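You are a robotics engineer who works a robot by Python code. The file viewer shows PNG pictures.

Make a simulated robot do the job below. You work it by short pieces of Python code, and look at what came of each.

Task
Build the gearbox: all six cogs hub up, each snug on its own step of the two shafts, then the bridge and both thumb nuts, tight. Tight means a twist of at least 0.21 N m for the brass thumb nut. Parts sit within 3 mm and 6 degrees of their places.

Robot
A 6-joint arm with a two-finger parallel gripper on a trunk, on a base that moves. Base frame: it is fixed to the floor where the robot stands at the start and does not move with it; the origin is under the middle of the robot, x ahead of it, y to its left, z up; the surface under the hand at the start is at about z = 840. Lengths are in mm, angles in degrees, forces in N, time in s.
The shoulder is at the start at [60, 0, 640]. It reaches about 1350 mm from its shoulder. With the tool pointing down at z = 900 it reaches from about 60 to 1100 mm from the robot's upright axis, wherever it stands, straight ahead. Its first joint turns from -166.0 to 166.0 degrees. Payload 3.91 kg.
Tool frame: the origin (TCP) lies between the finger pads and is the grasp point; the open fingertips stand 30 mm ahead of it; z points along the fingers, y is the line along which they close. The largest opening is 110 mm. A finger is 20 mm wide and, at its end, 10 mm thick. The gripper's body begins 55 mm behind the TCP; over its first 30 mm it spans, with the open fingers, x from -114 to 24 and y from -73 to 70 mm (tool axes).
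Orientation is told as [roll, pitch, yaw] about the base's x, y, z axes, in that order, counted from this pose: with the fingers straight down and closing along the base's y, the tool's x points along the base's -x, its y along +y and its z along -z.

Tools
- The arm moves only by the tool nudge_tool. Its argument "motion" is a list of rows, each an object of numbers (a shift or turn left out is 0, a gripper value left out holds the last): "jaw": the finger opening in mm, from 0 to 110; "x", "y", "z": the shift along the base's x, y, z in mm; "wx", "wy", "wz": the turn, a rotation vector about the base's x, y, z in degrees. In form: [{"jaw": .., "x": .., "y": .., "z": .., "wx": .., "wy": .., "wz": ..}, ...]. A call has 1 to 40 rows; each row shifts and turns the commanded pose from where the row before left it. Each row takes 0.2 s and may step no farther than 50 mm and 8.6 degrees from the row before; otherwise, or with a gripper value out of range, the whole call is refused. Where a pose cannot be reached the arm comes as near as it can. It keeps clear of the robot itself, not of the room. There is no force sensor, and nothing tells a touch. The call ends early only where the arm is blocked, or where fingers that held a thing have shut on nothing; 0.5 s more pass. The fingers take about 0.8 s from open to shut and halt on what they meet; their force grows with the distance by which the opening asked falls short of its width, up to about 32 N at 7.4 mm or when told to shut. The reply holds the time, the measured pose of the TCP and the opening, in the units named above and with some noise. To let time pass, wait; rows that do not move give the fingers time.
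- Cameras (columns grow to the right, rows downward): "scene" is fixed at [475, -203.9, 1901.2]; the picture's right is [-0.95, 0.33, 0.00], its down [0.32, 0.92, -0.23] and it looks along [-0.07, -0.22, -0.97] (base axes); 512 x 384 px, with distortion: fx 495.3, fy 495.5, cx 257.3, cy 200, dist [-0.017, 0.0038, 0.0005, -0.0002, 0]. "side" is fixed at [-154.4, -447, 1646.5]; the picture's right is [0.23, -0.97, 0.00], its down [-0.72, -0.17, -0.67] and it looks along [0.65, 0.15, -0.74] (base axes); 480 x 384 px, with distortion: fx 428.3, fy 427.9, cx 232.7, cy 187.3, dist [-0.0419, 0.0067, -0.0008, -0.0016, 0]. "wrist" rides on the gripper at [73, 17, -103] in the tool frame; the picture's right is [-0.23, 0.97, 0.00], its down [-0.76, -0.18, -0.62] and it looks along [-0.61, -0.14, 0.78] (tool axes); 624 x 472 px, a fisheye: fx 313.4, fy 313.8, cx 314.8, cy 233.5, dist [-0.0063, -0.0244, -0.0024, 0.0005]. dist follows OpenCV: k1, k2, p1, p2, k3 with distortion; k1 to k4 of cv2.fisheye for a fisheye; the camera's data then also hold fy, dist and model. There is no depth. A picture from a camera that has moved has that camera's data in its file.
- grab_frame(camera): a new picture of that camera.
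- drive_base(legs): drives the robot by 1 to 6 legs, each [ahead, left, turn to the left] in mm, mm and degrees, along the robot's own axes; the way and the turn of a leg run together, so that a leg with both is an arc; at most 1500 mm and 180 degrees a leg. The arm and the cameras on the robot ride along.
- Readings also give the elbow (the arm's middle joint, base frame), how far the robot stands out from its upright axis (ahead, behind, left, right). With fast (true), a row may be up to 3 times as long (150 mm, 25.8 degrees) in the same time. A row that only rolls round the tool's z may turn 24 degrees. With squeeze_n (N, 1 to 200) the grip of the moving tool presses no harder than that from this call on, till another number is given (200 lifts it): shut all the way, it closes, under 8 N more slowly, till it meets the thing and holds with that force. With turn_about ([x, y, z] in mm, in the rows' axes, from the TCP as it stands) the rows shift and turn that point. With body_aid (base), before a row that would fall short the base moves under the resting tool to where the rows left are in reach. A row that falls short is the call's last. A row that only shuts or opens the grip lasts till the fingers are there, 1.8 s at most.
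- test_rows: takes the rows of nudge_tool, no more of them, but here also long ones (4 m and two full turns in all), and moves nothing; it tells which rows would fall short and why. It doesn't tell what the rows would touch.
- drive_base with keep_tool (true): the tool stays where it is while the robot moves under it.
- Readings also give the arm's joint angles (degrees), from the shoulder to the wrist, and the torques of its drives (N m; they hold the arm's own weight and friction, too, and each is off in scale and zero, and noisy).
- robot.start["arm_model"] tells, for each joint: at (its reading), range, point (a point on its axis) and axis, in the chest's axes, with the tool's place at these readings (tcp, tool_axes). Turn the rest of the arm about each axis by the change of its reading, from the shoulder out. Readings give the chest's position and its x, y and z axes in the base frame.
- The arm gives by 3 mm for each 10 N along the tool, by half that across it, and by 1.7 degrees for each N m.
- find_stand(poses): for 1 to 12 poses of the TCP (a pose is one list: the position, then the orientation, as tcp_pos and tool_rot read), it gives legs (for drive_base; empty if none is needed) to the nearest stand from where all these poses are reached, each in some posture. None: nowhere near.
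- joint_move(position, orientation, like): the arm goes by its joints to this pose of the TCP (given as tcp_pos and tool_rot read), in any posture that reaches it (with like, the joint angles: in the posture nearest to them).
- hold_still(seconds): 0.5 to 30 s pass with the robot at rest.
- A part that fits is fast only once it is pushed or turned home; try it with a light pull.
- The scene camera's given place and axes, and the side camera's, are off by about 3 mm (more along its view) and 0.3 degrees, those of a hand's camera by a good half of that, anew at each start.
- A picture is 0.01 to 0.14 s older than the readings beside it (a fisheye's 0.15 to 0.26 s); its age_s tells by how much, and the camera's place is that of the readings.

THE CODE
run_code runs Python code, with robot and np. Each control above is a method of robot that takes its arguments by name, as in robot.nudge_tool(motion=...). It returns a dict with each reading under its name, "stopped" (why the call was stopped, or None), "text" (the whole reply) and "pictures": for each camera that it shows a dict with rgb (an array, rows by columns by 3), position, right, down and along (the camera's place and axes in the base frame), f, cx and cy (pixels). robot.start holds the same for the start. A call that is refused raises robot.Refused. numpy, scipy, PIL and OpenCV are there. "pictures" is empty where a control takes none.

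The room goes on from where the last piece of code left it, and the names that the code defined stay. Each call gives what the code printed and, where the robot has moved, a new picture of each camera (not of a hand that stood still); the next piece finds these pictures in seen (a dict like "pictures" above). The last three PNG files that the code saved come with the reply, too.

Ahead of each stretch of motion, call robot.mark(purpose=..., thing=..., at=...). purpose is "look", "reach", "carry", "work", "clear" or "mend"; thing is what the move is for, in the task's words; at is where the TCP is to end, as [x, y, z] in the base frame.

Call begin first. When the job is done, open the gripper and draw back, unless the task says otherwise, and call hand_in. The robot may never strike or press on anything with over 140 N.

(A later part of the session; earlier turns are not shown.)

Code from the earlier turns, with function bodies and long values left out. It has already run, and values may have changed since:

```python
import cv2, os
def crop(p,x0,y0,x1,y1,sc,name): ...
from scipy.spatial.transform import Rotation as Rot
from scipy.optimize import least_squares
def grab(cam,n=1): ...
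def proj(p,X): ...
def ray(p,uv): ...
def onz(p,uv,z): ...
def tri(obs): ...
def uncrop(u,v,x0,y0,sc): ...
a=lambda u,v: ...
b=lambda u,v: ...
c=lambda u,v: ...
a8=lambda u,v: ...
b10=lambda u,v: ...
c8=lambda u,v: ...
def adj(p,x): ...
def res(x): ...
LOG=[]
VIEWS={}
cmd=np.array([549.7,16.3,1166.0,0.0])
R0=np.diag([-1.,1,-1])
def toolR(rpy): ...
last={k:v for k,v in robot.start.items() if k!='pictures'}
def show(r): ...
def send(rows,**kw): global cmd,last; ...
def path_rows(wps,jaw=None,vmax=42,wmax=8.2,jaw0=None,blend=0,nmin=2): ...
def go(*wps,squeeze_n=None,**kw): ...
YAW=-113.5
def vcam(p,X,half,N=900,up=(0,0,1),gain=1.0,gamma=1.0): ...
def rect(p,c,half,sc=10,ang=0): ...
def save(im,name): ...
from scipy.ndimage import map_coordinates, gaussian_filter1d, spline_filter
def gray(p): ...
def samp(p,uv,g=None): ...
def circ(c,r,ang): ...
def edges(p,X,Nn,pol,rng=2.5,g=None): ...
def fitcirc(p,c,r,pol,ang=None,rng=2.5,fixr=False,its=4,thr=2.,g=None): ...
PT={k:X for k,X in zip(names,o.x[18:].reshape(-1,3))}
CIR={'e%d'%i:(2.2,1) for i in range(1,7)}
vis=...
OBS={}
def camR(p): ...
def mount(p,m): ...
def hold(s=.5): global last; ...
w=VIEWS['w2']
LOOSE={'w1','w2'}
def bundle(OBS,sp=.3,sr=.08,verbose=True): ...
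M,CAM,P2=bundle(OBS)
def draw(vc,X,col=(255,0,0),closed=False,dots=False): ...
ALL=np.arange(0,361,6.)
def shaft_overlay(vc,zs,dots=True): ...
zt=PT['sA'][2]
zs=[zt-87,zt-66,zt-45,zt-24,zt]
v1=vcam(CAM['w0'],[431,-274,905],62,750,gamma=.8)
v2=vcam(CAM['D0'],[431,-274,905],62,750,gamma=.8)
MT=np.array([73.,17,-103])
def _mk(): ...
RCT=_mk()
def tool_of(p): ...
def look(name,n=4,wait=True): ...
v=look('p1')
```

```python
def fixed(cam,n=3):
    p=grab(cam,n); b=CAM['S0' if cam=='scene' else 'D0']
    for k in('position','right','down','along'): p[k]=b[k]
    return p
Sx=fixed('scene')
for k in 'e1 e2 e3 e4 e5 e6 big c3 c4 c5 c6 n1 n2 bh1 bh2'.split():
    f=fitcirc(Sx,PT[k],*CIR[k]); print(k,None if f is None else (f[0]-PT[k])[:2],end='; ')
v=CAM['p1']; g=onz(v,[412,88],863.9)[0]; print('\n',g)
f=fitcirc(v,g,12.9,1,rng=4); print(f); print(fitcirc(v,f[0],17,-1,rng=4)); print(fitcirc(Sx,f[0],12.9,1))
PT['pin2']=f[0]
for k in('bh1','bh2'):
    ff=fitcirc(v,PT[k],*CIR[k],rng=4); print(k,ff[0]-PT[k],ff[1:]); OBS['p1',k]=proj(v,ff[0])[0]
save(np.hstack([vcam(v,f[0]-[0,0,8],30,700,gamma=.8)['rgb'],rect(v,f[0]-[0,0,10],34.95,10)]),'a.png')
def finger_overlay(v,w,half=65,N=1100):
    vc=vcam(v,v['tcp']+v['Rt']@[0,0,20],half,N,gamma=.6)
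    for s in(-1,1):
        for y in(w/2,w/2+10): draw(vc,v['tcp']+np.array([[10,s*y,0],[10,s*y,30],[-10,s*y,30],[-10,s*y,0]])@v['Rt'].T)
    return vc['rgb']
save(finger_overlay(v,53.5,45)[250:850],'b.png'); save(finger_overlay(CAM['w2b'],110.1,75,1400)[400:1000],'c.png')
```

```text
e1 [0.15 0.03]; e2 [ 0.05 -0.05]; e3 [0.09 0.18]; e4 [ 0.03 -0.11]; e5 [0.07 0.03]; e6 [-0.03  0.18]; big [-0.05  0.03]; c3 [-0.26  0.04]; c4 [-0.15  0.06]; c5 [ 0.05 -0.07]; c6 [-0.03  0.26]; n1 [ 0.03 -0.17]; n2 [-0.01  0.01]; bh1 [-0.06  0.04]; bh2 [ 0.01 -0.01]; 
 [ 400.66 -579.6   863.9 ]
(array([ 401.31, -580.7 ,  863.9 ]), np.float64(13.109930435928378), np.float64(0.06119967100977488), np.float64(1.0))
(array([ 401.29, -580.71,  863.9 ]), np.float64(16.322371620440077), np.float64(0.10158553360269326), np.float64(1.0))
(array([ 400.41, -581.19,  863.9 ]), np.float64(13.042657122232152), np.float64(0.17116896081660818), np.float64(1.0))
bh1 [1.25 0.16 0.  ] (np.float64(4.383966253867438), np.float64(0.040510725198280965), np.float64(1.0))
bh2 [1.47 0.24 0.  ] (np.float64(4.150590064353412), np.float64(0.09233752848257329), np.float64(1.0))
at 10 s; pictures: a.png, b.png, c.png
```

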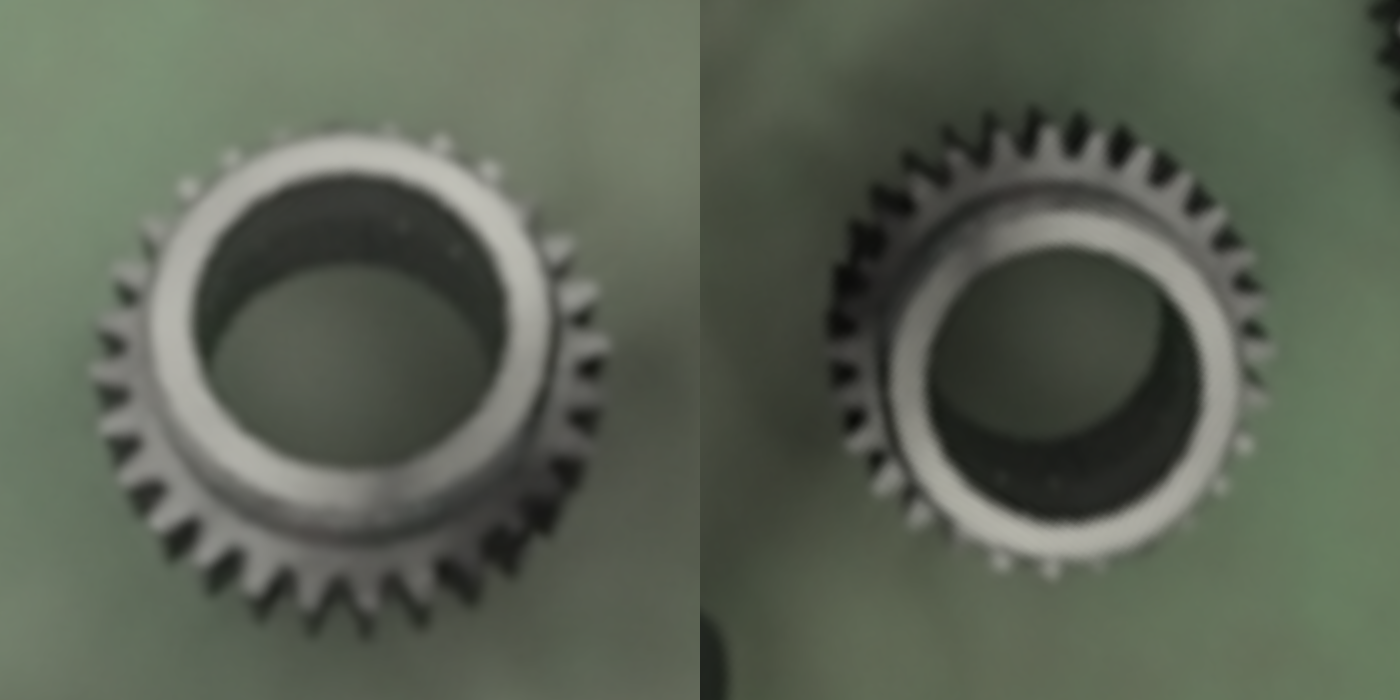

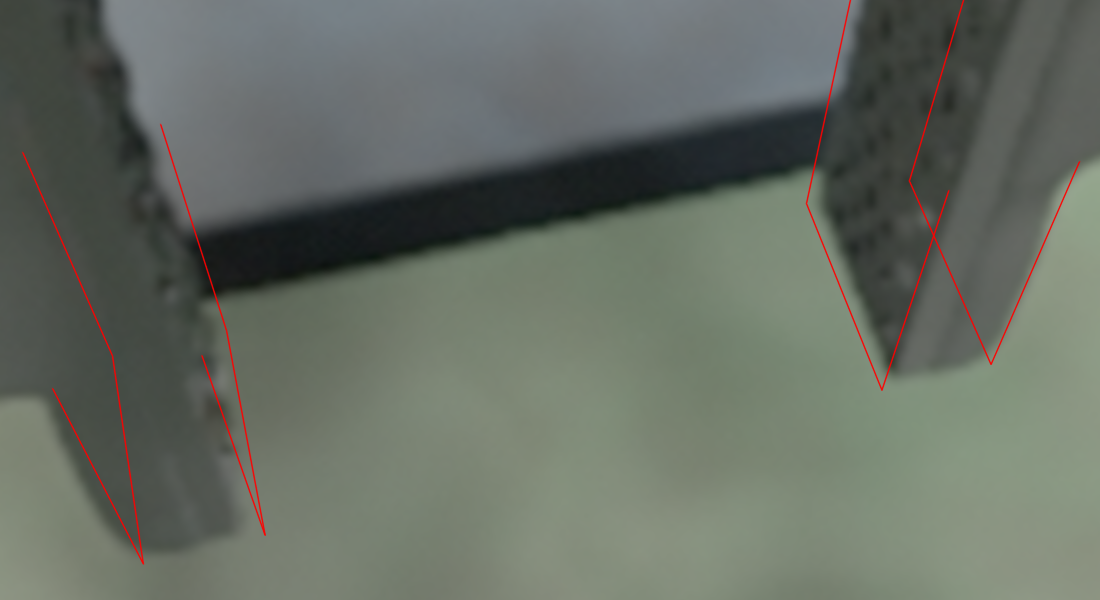

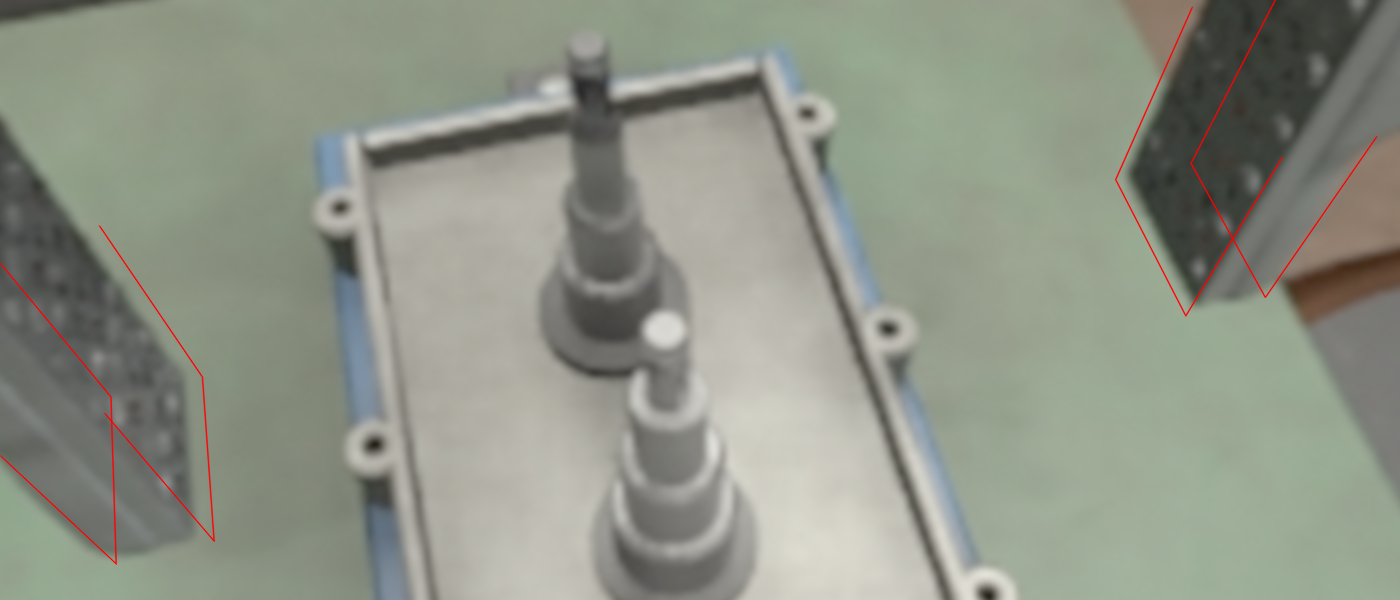

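```python
OBS['p1','pin2']=proj(CAM['p1'],PT['pin2'])[0]; OBS['S0','pin2']=proj(Sx,fitcirc(Sx,PT['pin2'],12.9,1)[0])[0]; CIR['pin2']=(13.1,1)
robot.mark(purpose='reach',thing='small cog with the widest bore',at=[401,-581,886])
r=go([402.6,-583.1,914,YAW],[402.6,-583.1,884.5,YAW],blend=14,vmax=28)
v=look('p2'); f=fitcirc(v,PT['pin2'],13.1,1,rng=4); print(f); OBS['p2','pin2']=proj(v,f[0])[0]
save(np.hstack([vcam(v,f[0]-[0,0,8],40,700,gamma=.7)['rgb'],rect(v,f[0]-[0,0,10],34.95,10)]),'a.png')
```

```text
t 10.9 tcp [400.9, -580.8, 885.3] rot [-0.1, 0.2, -113.5] w 53.5 | cmd [ 402.6 -583.1  884.5 -113.5] d [-1.7  2.3  0.8] 
   q [59.6, 8.9, 0.0, 99.1, 0.1, 72.1, 53.7] tq [-0.11, -47.56, -0.31, -21.05, 0.04, -0.21, -0.32] stop None
t 11.4 tcp [400.8, -580.7, 885.5] rot [-0.1, 0.2, -113.5] w 53.5 | cmd [ 402.6 -583.1  884.5 -113.5] d [-1.8  2.4  1. ] 
   q [59.6, 8.8, 0.0, 99.1, 0.1, 72.1, 53.7] tq [-0.43, -47.05, -0.12, -21.17, -0.05, -0.11, -0.34] stop None
p2 tcp by cam [ 402.17 -581.87  886.02] [  -0.12    0.33 -113.46] minus cmd [-0.43  1.23  1.52]
(array([ 402.29, -581.6 ,  863.9 ]), np.float64(13.067044476860431), np.float64(0.08105092364859742), np.float64(1.0))
at 11 s; pictures: scene, wrist, side, a.png
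```

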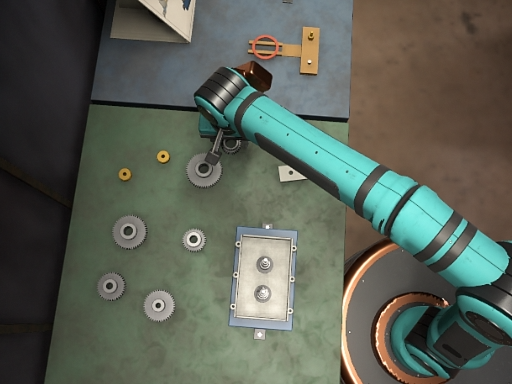

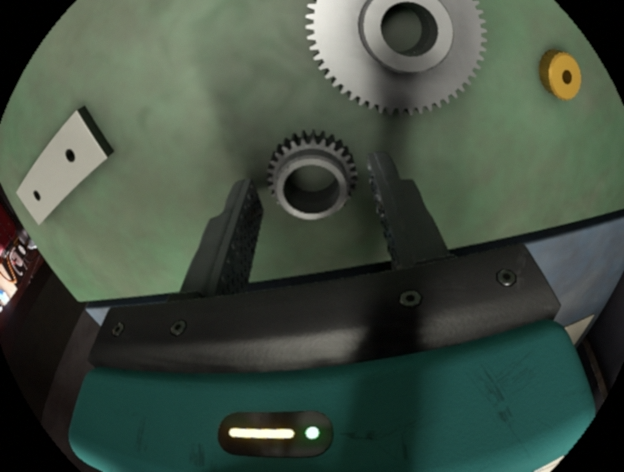

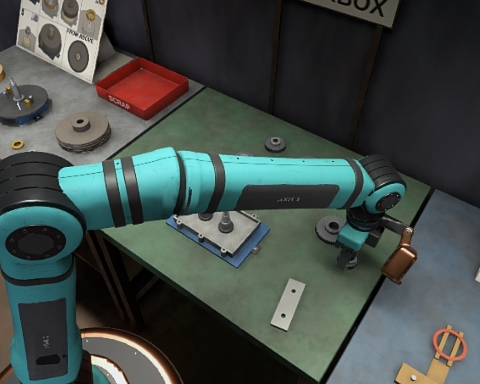

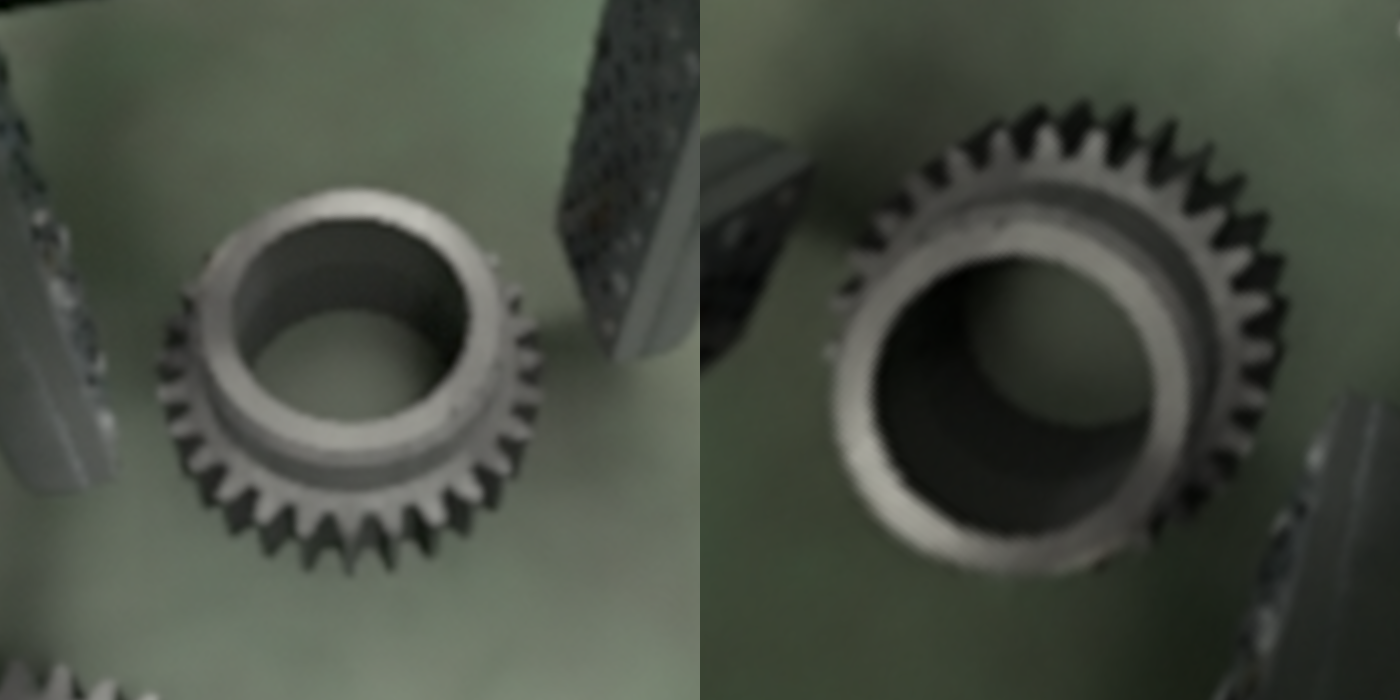

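```python
CIR.update(big=(11.6,1),n1=(3.9,1),n2=(3.9,1))
def addobs(name,ks,rng=4):
    v=CAM[name]
    for k in ks.split():
        ff=fitcirc(v,PT[k],*CIR[k],rng=rng)
        if ff is None: print(k,'none'); continue
        print(k,(ff[0]-PT[k])[:2],'r %.2f sd %.2f n %.2f'%ff[1:]); 
        if ff[2]<.3 and ff[3]>.8: OBS[name,k]=proj(v,ff[0])[0]
addobs('p2','big n1 bh1 bh2')
M,C,P2=bundle(OBS,.6,.08); CAM.update(C); PT.update(P2)
def teeth(p,c,R,ang,Ns=range(20,60)):
    ang=np.asarray(ang,float); I=np.mean([samp(p,proj(p,circ(c,R+d,ang))) for d in(-.8,-.4,0)],0)
    I=I-gaussian_filter1d(I,np.degrees(4.7/R)/(ang[1]-ang[0])*.7,mode='nearest'); w=np.hanning(len(ang))**.5
    Z={N:np.sum(I*w*np.exp(1j*N*np.radians(ang)))/w.sum() for N in Ns}; N=max(Z,key=lambda n:abs(Z[n]))
    return N,np.degrees(np.angle(Z[N]))/N%(360/N),abs(Z[N])
v=CAM['p2']
for dz in(-8,-10,-12): print(dz,teeth(v,PT['pin2']+[0,0,dz],21,np.arange(-20,150,.5)),teeth(v,PT['big']+[0,0,dz],39,np.arange(150,350,.3)))
def cog_overlay(vc,c,N,ph,rh,rb,h=20,hd=10):
    R=N*.75; c=np.array(c); draw(vc,circ(c,rb,ALL),dots=True); draw(vc,circ(c-[0,0,h],rb,ALL),(0,128,255),dots=True); draw(vc,circ(c-[0,0,hd],rh,ALL),(255,255,0),dots=True)
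    A=ph+np.arange(N)*360/N
    draw(vc,circ(c-[0,0,hd],R+1.5,A),dots=True); draw(vc,circ(c-[0,0,h],R+1.5,A),(0,128,255),dots=True)
N,ph,_=teeth(v,PT['pin2']-[0,0,10],21,np.arange(-20,150,.5))
vc=vcam(v,PT['pin2']-[0,0,10],28,900,gamma=.7); cog_overlay(vc,PT['pin2'],N,ph,17.5,13.1); save(vc['rgb'],'a.png')
save(np.hstack([vcam(v,PT['n1']-[0,0,5],20,600,gamma=.7)['rgb'],vcam(v,(PT['bh1']+PT['bh2'])/2,45,600,gamma=.8)['rgb']]),'b.png')
save(rect(v,PT['big']-[0,0,10],45,10),'c.png')
```

```text
big [ 1.57 -0.58] r 11.64 sd 0.04 n 0.90
n1 [ 1.66 -0.34] r 4.07 sd 0.04 n 1.00
bh1 [ 2.12 -0.84] r 4.12 sd 0.10 n 1.00
bh2 [ 2.5  -0.88] r 3.87 sd 0.21 n 1.00
cost 20.722904886898885 mount [ 1.42  0.44  0.55 -0.03  0.1  -0.09]
D0 [ 0.63 -3.23  2.05 -0.07 -0.06 -0.08] rms 0.08
S0 [-3.28  0.81 -2.75 -0.2   0.17 -0.09] rms 0.07
p1 [ 0.05 -0.45  0.18 -0.03 -0.    0.01] rms 0.01
p2 [-0.45  0.43  0.06  0.02  0.03 -0.02] rms 0.01
w0 [ 0.06  0.13 -0.2   0.   -0.01  0.01] rms 0.07
w1 [ 1.7  -1.04 -1.67  0.06 -0.01 -0.01] rms 0.08
w2 [ 0.54  3.18  1.19  0.05 -0.    0.85] rms 0.07
w2b [ 0.4  -0.05 -0.02 -0.01 -0.02  0.02] rms 0.06
{'bh1': (297.8, -475.6, 850.3), 'bh2': (239.2, -463.2, 850.3), 'big': (476.9, -543.7, 863.8), 'bolt': (475.8, -172.5, 846.3), 'c3': (670.0, -464.3, 863.8), 'c4': (544.3, -401.9, 863.8), 'c5': (737.4, -365.9, 863.8), 'c6': (653.4, -295.3, 863.8), 'e1': (457.9, -360.1, 871.7), 'e2': (483.3, -301.5, 871.7), 'e3': (508.6, -243.0, 871.7), 'e4': (351.5, -314.0, 871.7), 'e5': (377.0, -255.4, 871.7), 'e6': (402.4, -196.9, 871.7), 'n1': (553.2, -602.7, 854.2), 'n2': (644.6, -591.4, 854.2), 'pin': (334.8, -584.7, 863.8), 'pin2': (401.5, -581.5, 863.3), 'sA': (419.9, -302.2, 953.8), 'sB': (443.6, -247.5, 953.8)}
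-8 (29, np.float64(2.1600005770915853), np.float64(15.294547247587246)) (52, np.float64(0.5380236892706093), np.float64(12.966251159057327))
-10 (28, np.float64(0.4580369856061614), np.float64(18.069344976095685)) (52, np.float64(1.0748907114601236), np.float64(15.430663275536986))
-12 (27, np.float64(12.00390213819388), np.float64(17.099735077276634)) (52, np.float64(1.6029369710841566), np.float64(15.183284391798203))
at 11 s; pictures: a.png, b.png, c.png
```

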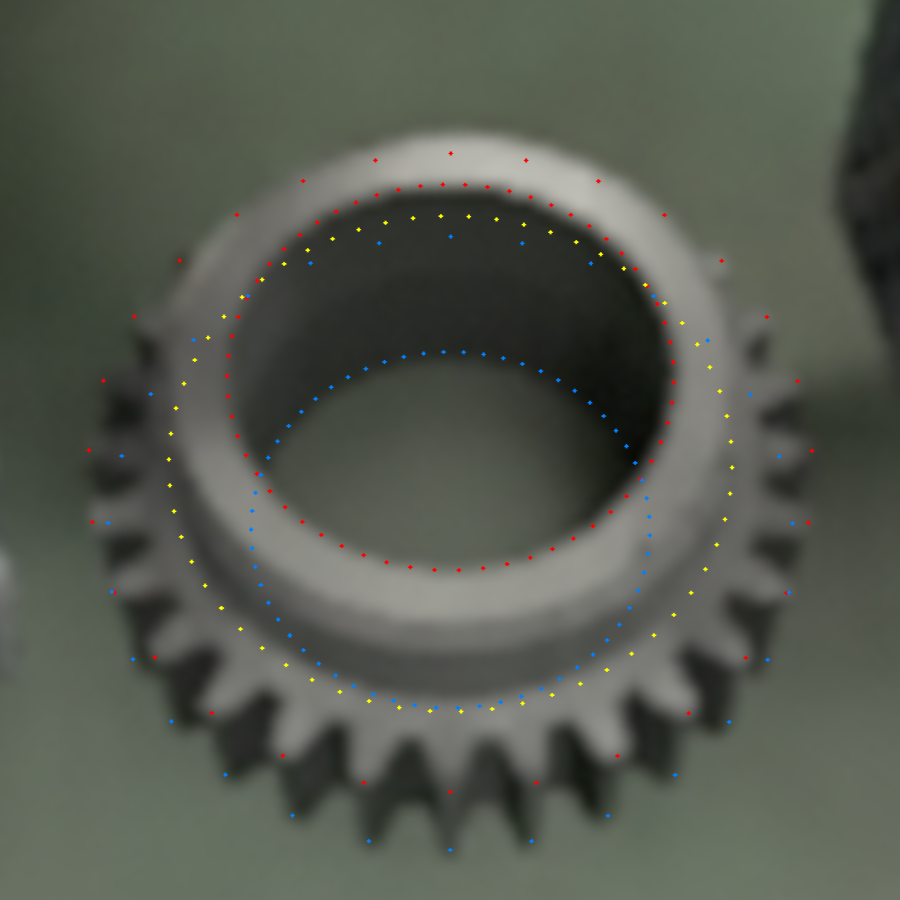

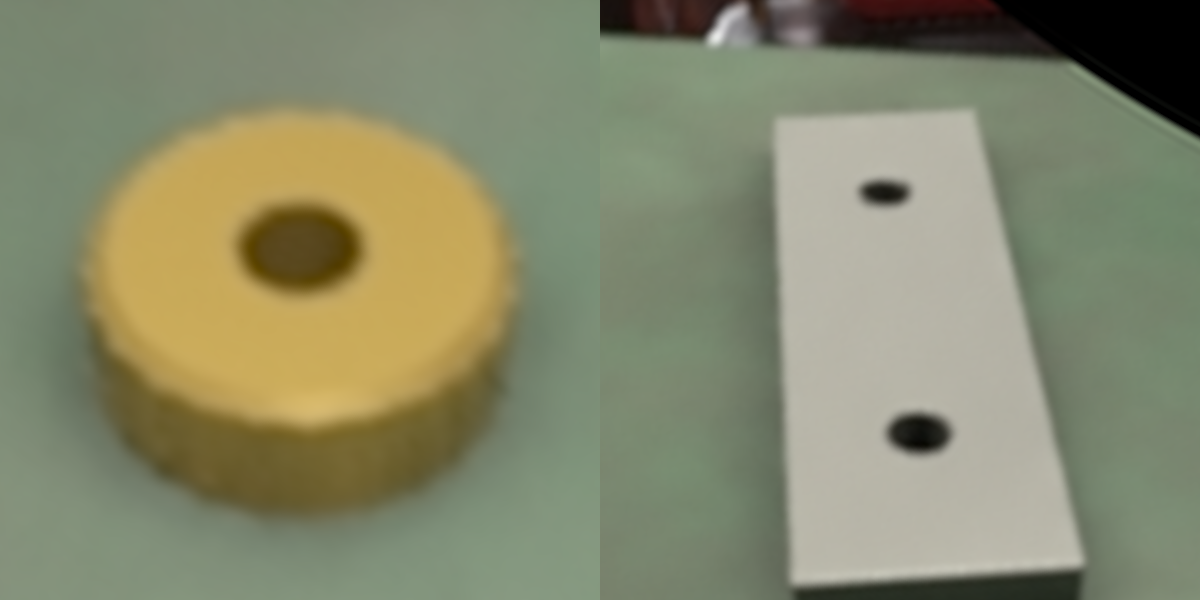

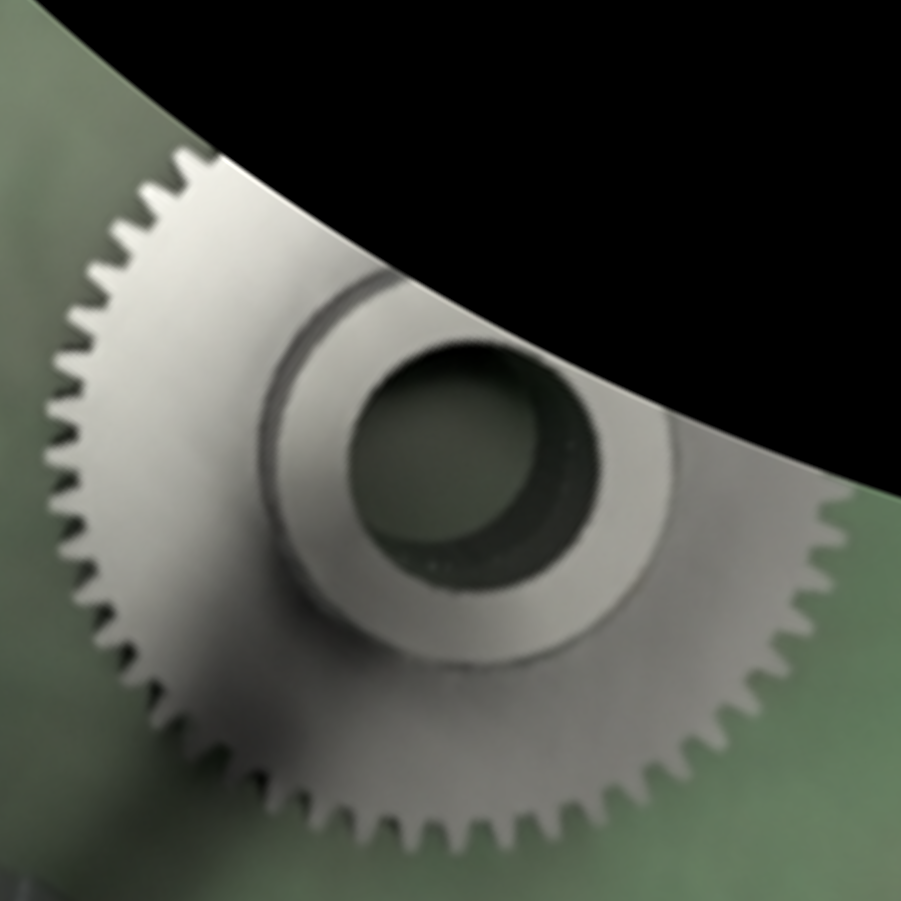

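```python
r=send([{'jaw':0}])
robot.mark(purpose='carry',thing='small cog onto the lowest step of the thicker shaft',at=[443.6,-247.5,909])
r=go([402.6,-583.1,945,YAW],[425,-400,1020,YAW],[444.8,-248.6,1007,YAW],blend=[45,70])
v=look('p3'); addobs('p3','e1 e2 e3 e4 e5 e6 bolt')
save(vcam(v,[443.6,-247.5,930],70,1100,gamma=.8)['rgb'],'a.png')
```

```text
t 12.4 tcp [401.0, -581.0, 885.3] rot [-0.3, 0.3, -113.4] w 33.5 | cmd [ 402.6 -583.1  884.5 -113.5] d [-1.6  2.1  0.8] 
   q [59.6, 8.9, 0.0, 99.0, 0.1, 72.3, 53.8] tq [-0.62, -47.61, -0.38, -22.0, -0.12, -0.23, -0.27] stop None
t 15.4 tcp [442.7, -246.0, 1009.7] rot [-0.3, 0.2, -113.4] w 33.5 | cmd [ 444.8 -248.6 1007.  -113.5] d [-2.1  2.6  2.7] 
   q [32.9, -13.6, 0.0, 109.6, 0.2, 84.1, 80.5] tq [-0.74, -15.72, -0.03, -22.27, -0.08, 0.01, -0.31] stop None
t 15.9 tcp [443.0, -245.8, 1009.8] rot [-0.3, 0.2, -113.4] w 33.5 | cmd [ 444.8 -248.6 1007.  -113.5] d [-1.8  2.8  2.8] 
   q [32.9, -13.6, 0.0, 109.6, 0.2, 84.2, 80.5] tq [-0.4, -15.47, -0.3, -22.43, -0.09, -0.1, -0.3] stop None
p3 tcp by cam [ 442.98 -246.   1008.35] [  -0.3     0.35 -113.48] minus cmd [-1.82  2.6   1.35]
e1 [0.13 1.44] r 1.95 sd 0.10 n 1.00
e2 [-0.11  1.31] r 2.28 sd 0.11 n 1.00
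e3 [0.02 1.23] r 2.44 sd 0.07 n 1.00
e4 [0.32 0.91] r 1.69 sd 0.21 n 0.82
e5 [-0.05  1.34] r 2.19 sd 0.10 n 1.00
e6 [-0.04  1.12] r 2.33 sd 0.06 n 1.00
bolt [0.05 1.38] r 4.18 sd 0.13 n 1.00
at 16 s; pictures: scene, wrist, side, a.png
```

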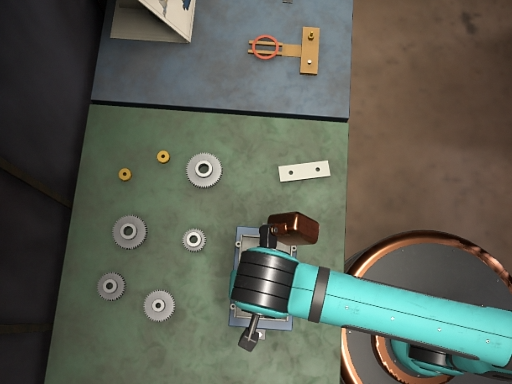

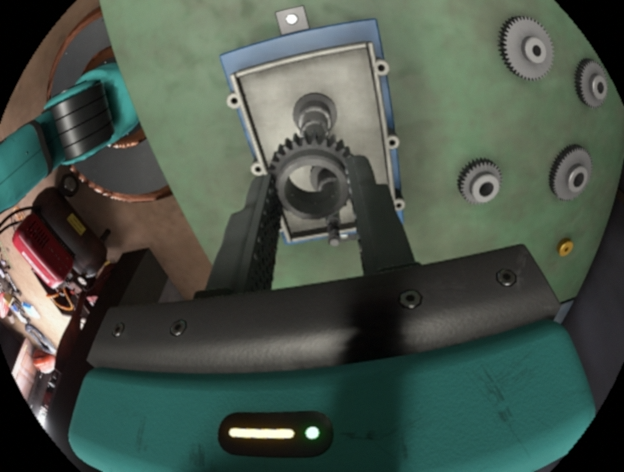

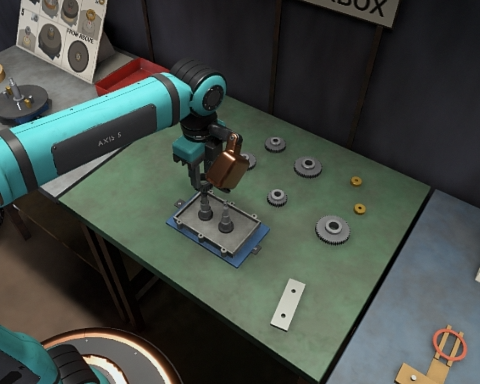

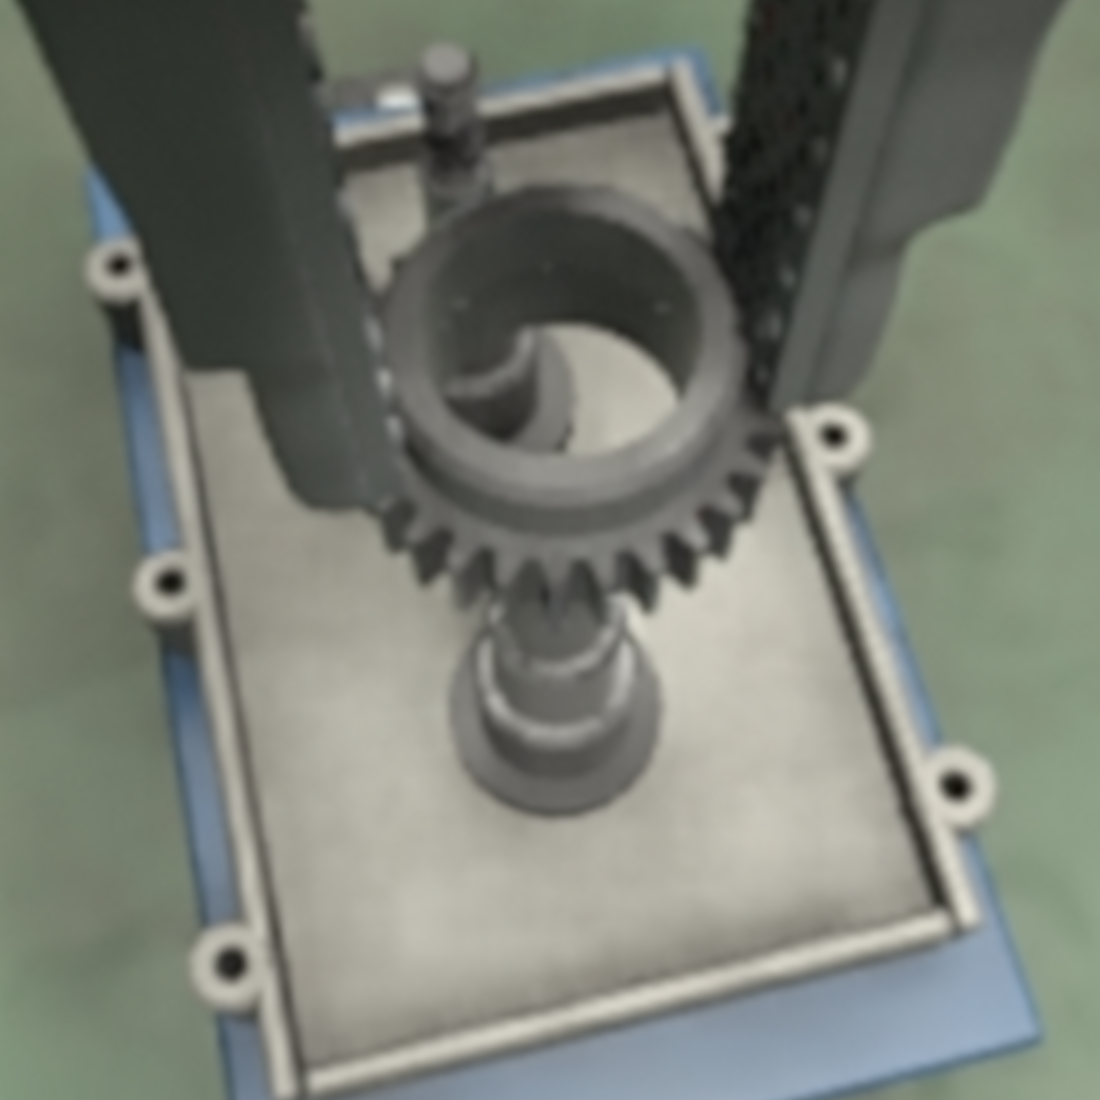

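```python
OBS.pop(('p3','e4'),None); CIR.update(sA=(3.1,-1),sB=(3.1,-1),bolt=(4.2,-1))
addobs('p3','c3 c4 c5 c6 n2')
def localize(name,sp=.7,sr=.07):
    v=mount(VIEWS[name],M); ks=[k for (n,k) in OBS if n==name]; X=np.array([PT[k] for k in ks]); U=np.array([OBS[name,k] for k in ks])
    def f(x):
        r=((proj(adj(v,x),X)-U)/.15).ravel(); return np.r_[r*np.sqrt(2/(np.sqrt(1+r*r)+1)),x/np.array([sp]*3+[sr]*3)]
    o=least_squares(f,np.zeros(6)); q=adj(v,o.x); CAM[name]=q; settool(name)
    print(name,'delta',o.x,'rms %.2f'%np.std(proj(q,X)-U),'tcp',q['tcp'],'minus cmd',q['tcp']-q['cmd'][:3],'rot',Rot.from_matrix(q['Rt']@R0).as_euler('xyz',degrees=True)); return q
def settool(name):
    q=CAM[name]; q['tcp'],q['Rt']=tool_of(mount(q,-M))
def held(v,zt,r,pol=1,xy=(0,0),**kw):
    g=v['tcp']+v['Rt']@[xy[0],xy[1],zt]; f=fitcirc(v,g,r,pol,rng=4,**kw); t=v['Rt'].T@(f[0]-v['tcp']); print('held at',f[0],'in tool',t,'r %.2f sd %.2f n %.2f'%f[1:]); return f[0],t
v2=localize('p2'); zt=v2['tcp'][2]-863.6; held(v2,zt,13.1)
v=localize('p3'); H,Ht=held(v,zt,13.1); e=(PT['sB']-H)[:2]; print('error',e)
print('flange',fitcirc(v,[*PT['sB'][:2],864],18,1,ang=np.arange(-20,155,5)))
if np.linalg.norm(e)<4:
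    r=go([cmd[0]+e[0],cmd[1]+e[1],cmd[2]-20,YAW],[cmd[0]+e[0],cmd[1]+e[1],cmd[2]+(892-(H[2]-20)),YAW],vmax=20,blend=8)
    v=look('p4'); addobs('p4','e1 e2 e3 e4 e5 e6'); v=localize('p4'); H,Ht=held(v,zt,13.1); print((PT['sB']-H)[:2])
    save(vcam(v,[443.6,-247.5,915],55,1100,gamma=.8)['rgb'],'a.png')
```

```text
c3 [-0.67  1.71] r 9.61 sd 0.12 n 1.00
c4 [-0.25  1.48] r 8.27 sd 0.09 n 1.00
c5 [-0.44  1.35] r 6.75 sd 0.17 n 1.00
c6 [-0.29  1.15] r 5.32 sd 0.08 n 1.00
n2 [-0.69  2.73] r 3.64 sd 0.22 n 1.00
p2 delta [-0.46  0.43  0.06  0.02  0.03 -0.02] rms 0.01 tcp [ 401.64 -581.38  886.09] minus cmd [-0.96  1.72  1.59] rot [  -0.16    0.33 -113.48]
held at [ 401.6  -581.35  863.6 ] in tool [-0.12  0.02 22.49] r 13.11 sd 0.08 n 1.00
p3 delta [-0.04 -0.75  0.03 -0.1  -0.01  0.03] rms 0.08 tcp [ 442.99 -246.96 1008.47] minus cmd [-1.81  1.64  1.47] rot [  -0.24    0.26 -113.45]
held at [ 443.18 -247.49  985.98] in tool [-0.51  0.49 22.48] r 13.18 sd 0.16 n 0.80
error [ 0.41 -0.04]
flange (array([ 444.26, -246.64,  864.  ]), np.float64(17.715790649212042), np.float64(0.10795834851778748), np.float64(1.0))
t 17.4 tcp [444.8, -247.0, 935.2] rot [-0.3, 0.2, -113.4] w 33.5 | cmd [ 445.21 -248.64  933.02 -113.5 ] d [-0.41  1.64  2.18] 
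   q [32.8, -12.8, 0.0, 116.7, 0.2, 76.4, 80.5] tq [-0.44, -16.59, -0.12, -21.83, -0.16, -0.16, -0.26] stop None
t 17.9 tcp [444.8, -247.0, 935.3] rot [-0.3, 0.2, -113.4] w 33.5 | cmd [ 445.21 -248.64  933.02 -113.5 ] d [-0.41  1.64  2.28] 
   q [32.8, -12.8, 0.0, 116.7, 0.2, 76.4, 80.5] tq [-0.41, -17.05, -0.27, -22.35, -0.06, -0.06, -0.3] stop None
p4 tcp by cam [ 443.83 -247.23  935.83] [  -0.24    0.27 -113.66] minus cmd [-1.38  1.41  2.81]
e1 [-0.17 -0.93] r 2.00 sd 0.12 n 1.00
e2 [-0.17 -0.69] r 2.46 sd 0.07 n 1.00
e3 [ 0.31 -0.53] r 2.60 sd 0.05 n 1.00
e4 [-0.87 -0.6 ] r 2.23 sd 0.25 n 0.75
e5 none
e6 [-0.02 -0.04] r 2.53 sd 0.05 n 1.00
p4 delta [-0.19  0.15 -0.65  0.03  0.03  0.11] rms 0.13 tcp [ 443.7  -247.11  935.17] minus cmd [-1.51  1.53  2.15] rot [  -0.27    0.28 -113.56]
held at [ 443.91 -247.55  912.68] in tool [-0.43  0.48 22.48] r 13.13 sd 0.11 n 0.83
[-0.32  0.02]
at 18 s; pictures: scene, wrist, side, a.png
```

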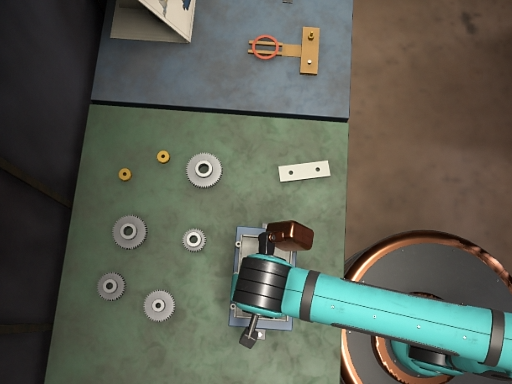

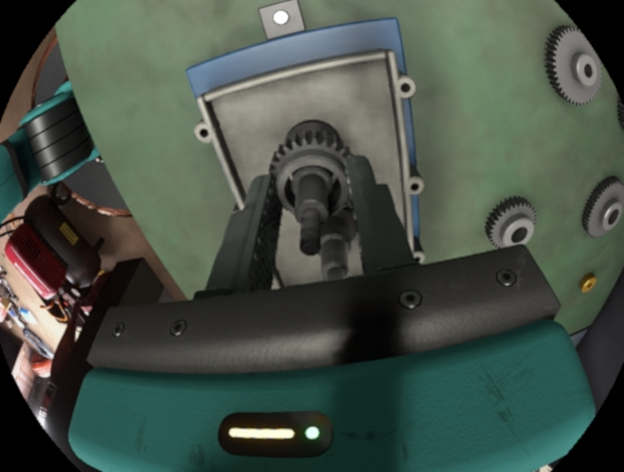

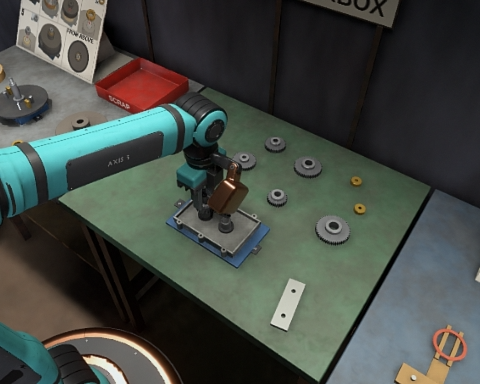

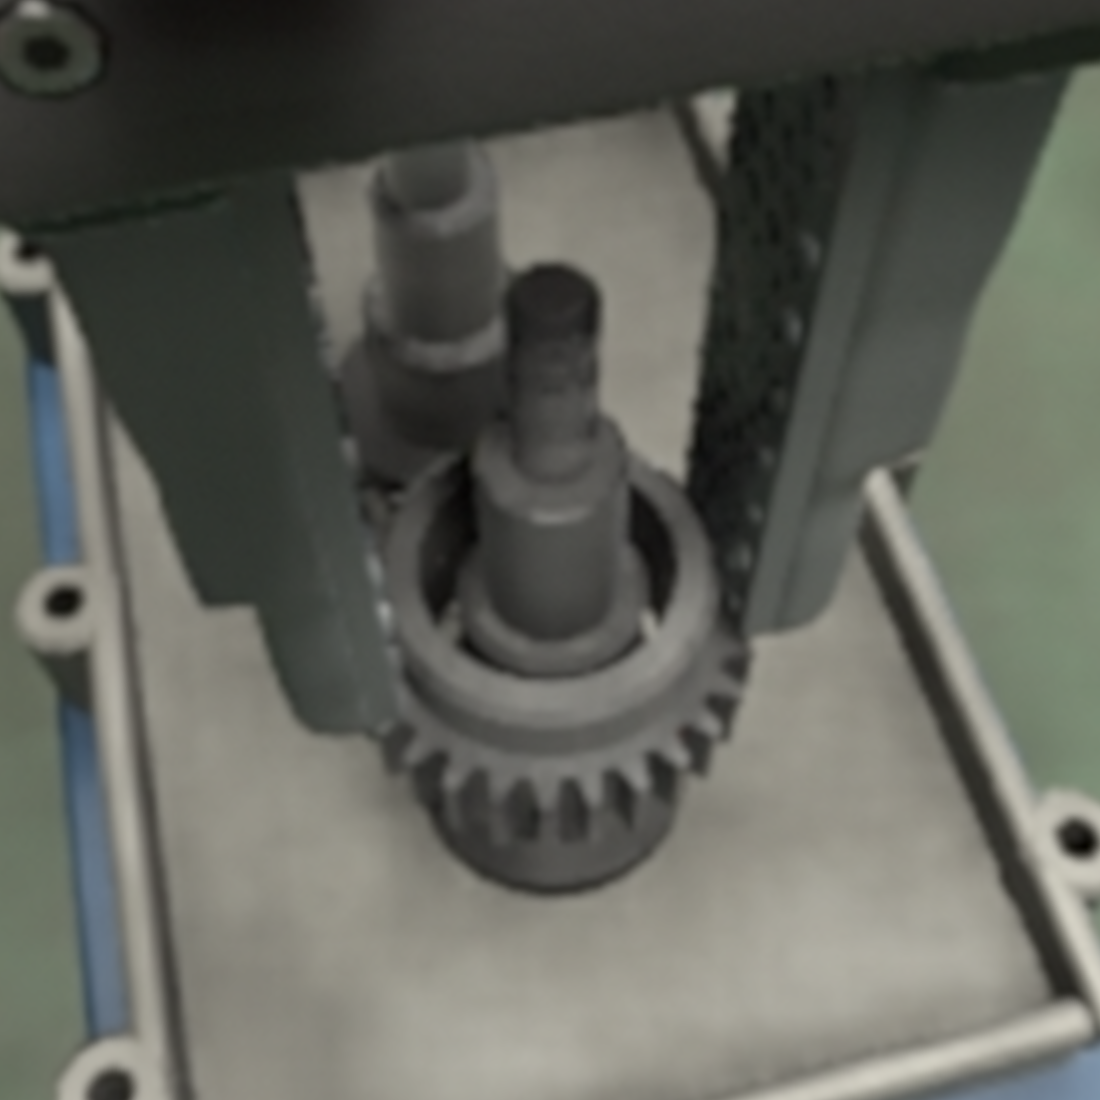

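```python
addobs('p4','bolt c3 c4 c6 n2')
v=CAM['p3']; f=fitcirc(v,PT['sA'],3.1,-1,rng=2); print(f); OBS['p3','sA']=proj(v,f[0])[0]
M,C,P2=bundle(OBS,.6,.07); CAM.update(C); PT.update(P2)
for k in C:
    if k[0] not in 'SD': settool(k)
v=CAM['p4']; zt=CAM['p2']['tcp'][2]-PT['big'][2]; H,Ht=held(v,zt,13.1)
z0=PT['sA'][2]; zs=[z0-87,z0-66,z0-45,z0-24,z0]
vc=vcam(v,[443.6,-247.5,918],36,1200,gamma=.7); shaft_overlay(vc,zs); draw(vc,circ(H,13.1,ALL),(255,255,0),dots=True); save(vc['rgb'],'a.png')
```

```text
bolt [0.22 0.26] r 4.19 sd 0.05 n 1.00
c3 [-0.44 -0.33] r 9.68 sd 0.19 n 1.00
c4 [-0.4   0.02] r 8.31 sd 0.10 n 1.00
c6 [-0.28 -0.3 ] r 5.43 sd 0.09 n 1.00
n2 [-0.59  0.29] r 4.10 sd 0.28 n 0.85
(array([ 419.63, -302.34,  953.76]), np.float64(2.8913650361742884), np.float64(0.1419589873904005), np.float64(1.0))
cost 30.757387259631198 mount [ 1.45  0.36  0.58 -0.05  0.13 -0.11]
D0 [ 0.59 -3.24  2.43 -0.06 -0.05 -0.1 ] rms 0.08
S0 [-3.29  0.87 -2.51 -0.2   0.17 -0.1 ] rms 0.07
p1 [ 0.06 -0.37  0.23 -0.02 -0.   -0.  ] rms 0.01
p2 [-0.46  0.52  0.08  0.02  0.03 -0.04] rms 0.01
p3 [ 0.1  -0.63  0.16 -0.08 -0.01 -0.02] rms 0.04
p4 [-0.19  0.32 -0.5   0.04  0.02  0.14] rms 0.07
w0 [ 0.05  0.12 -0.11  0.   -0.   -0.02] rms 0.09
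w1 [ 1.84 -1.   -1.57  0.08 -0.   -0.06] rms 0.1
w2 [ 0.62  3.27  1.41  0.08 -0.02  0.8 ] rms 0.07
w2b [ 0.5   0.08  0.15  0.01 -0.03 -0.03] rms 0.07
{'bh1': (297.9, -475.5, 850.2), 'bh2': (239.1, -463.1, 850.2), 'big': (476.9, -543.6, 863.8), 'bolt': (476.1, -172.3, 846.9), 'c3': (670.0, -464.4, 863.8), 'c4': (544.3, -401.9, 863.8), 'c5': (737.5, -366.0, 863.8), 'c6': (653.5, -295.3, 863.8), 'e1': (458.0, -360.0, 871.8), 'e2': (483.3, -301.4, 871.7), 'e3': (508.7, -242.9, 871.8), 'e4': (351.6, -313.8, 871.8), 'e5': (377.1, -255.2, 871.8), 'e6': (402.5, -196.8, 871.8), 'n1': (553.4, -602.7, 854.0), 'n2': (644.7, -591.4, 854.0), 'pin': (334.8, -584.7, 863.8), 'pin2': (401.6, -581.4, 863.3), 'sA': (419.8, -302.1, 953.8), 'sB': (443.7, -247.4, 953.9)}
held at [ 444.1  -247.36  912.96] in tool [-0.35  0.59 22.34] r 13.11 sd 0.10 n 0.83
at 18 s; pictures: a.png
```

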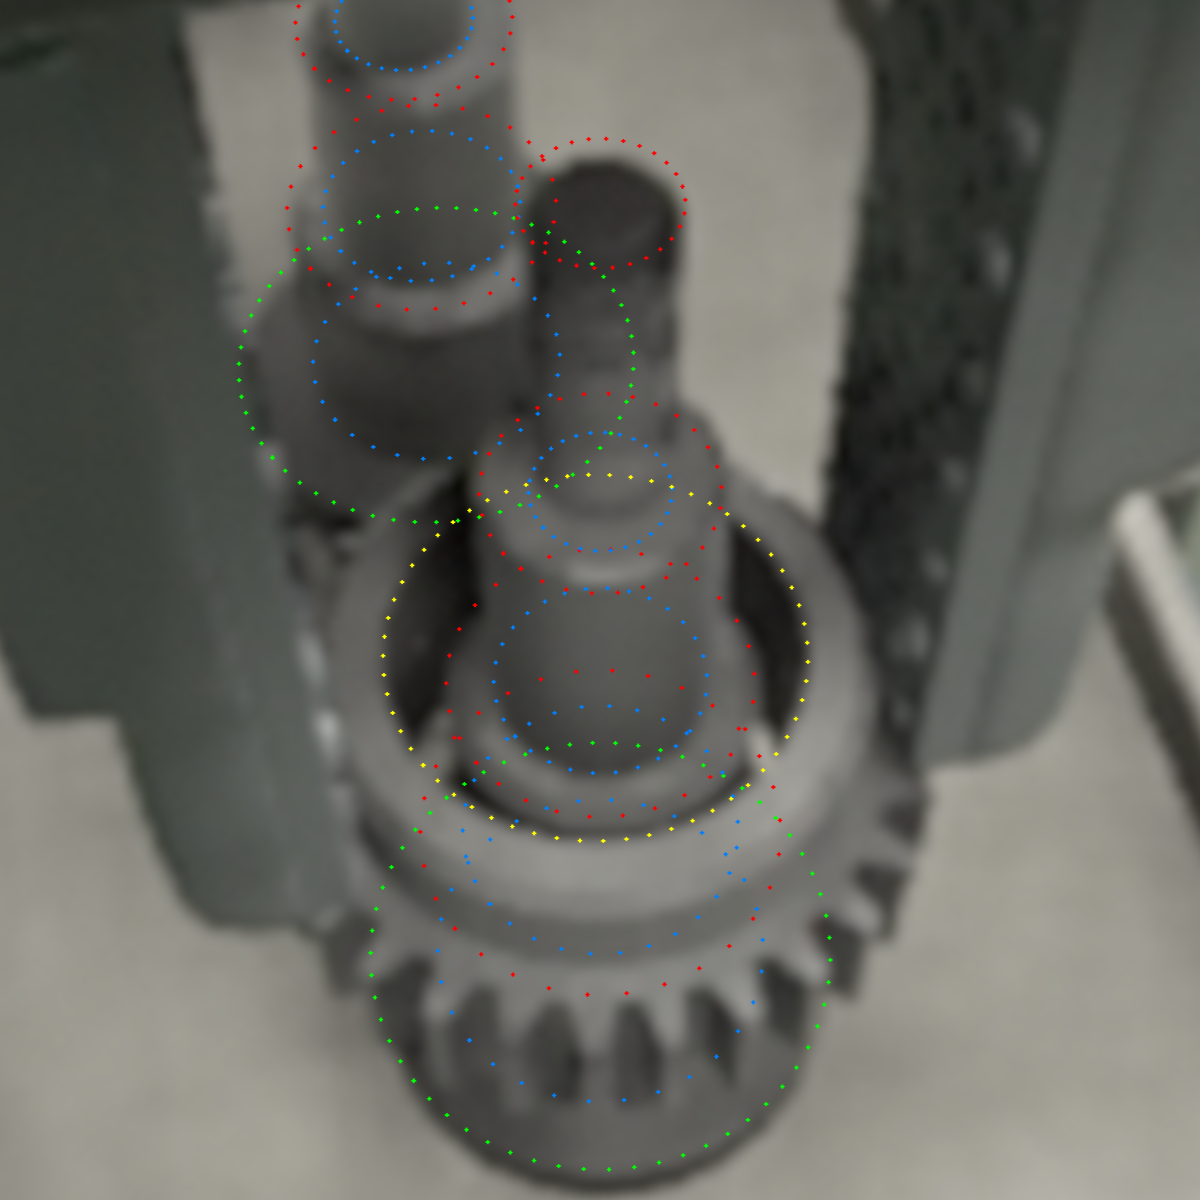

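```python
def rel(dx=0,dy=0,dz=0,dw=0,**kw): return go(cmd+[dx,dy,dz,dw],**kw)
def zlag(): return last['tcp_pos'][2]-cmd[2]
z_free=zlag()
r=go(cmd+[-.45,0,-3,0],cmd+[-.45,0,-11,0],vmax=7,blend=1)
if zlag()-z_free<1.5:
    r=rel(dz=-19,vmax=8)
v=look('p5'); addobs('p5','e2 e3 e6 bolt c4 c6'); v=localize('p5'); H,Ht=held(v,zt,13.1)
save(vcam(v,[443.6,-247.5,895],50,1000,gamma=.7)['rgb'],'a.png')
```

```text
t 19.1 tcp [443.8, -246.1, 923.5] rot [-0.3, 0.2, -113.4] w 33.5 | cmd [ 444.76 -248.64  922.02 -113.5 ] d [-0.96  2.54  1.48] 
   q [32.8, -12.7, 0.0, 117.8, 0.2, 75.1, 80.5] tq [0.01, -16.86, -0.02, -21.78, 0.06, -0.18, -0.32] stop None
t 20.1 tcp [444.0, -247.6, 910.2] rot [-0.2, 0.2, -113.4] w 33.5 | cmd [ 444.76 -248.64  903.02 -113.5 ] d [-0.76  1.04  7.18] 
   q [32.8, -12.3, 0.0, 119.1, 0.2, 73.5, 80.6] tq [-2.42, -8.29, -0.37, -14.7, 0.58, -0.3, -0.24] stop None
t 20.6 tcp [444.0, -247.6, 910.2] rot [-0.1, 0.0, -113.4] w 33.5 | cmd [ 444.76 -248.64  903.02 -113.5 ] d [-0.76  1.04  7.18] 
   q [32.8, -12.3, 0.0, 119.0, 0.1, 73.5, 80.6] tq [-2.49, -8.39, -0.24, -14.63, 0.75, -0.52, -0.2] stop None
p5 tcp by cam [ 443.37 -247.33  908.37] [  -0.34    0.26 -113.46] minus cmd [-1.39  1.31  5.36]
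e2 [0.13 0.85] r 2.45 sd 0.08 n 1.00
e3 [-0.24  0.25] r 2.66 sd 0.04 n 1.00
e6 [ 0.62 -0.26] r 2.54 sd 0.04 n 1.00
bolt [ 0.05 -0.26] r 4.15 sd 0.07 n 1.00
c4 [-0.27  2.14] r 8.08 sd 0.11 n 0.75
c6 [-1.83  1.09] r 5.41 sd 0.10 n 0.67
p5 delta [ 0.06  0.3   1.14 -0.04 -0.   -0.05] rms 0.08 tcp [ 443.38 -247.07  909.55] minus cmd [-1.38  1.57  6.53] rot [  -0.32    0.22 -113.51]
held at [ 443.69 -247.52  887.21] in tool [-0.38  0.59 22.34] r 13.22 sd 0.10 n 0.65
at 21 s; pictures: scene, wrist, side, a.png
```

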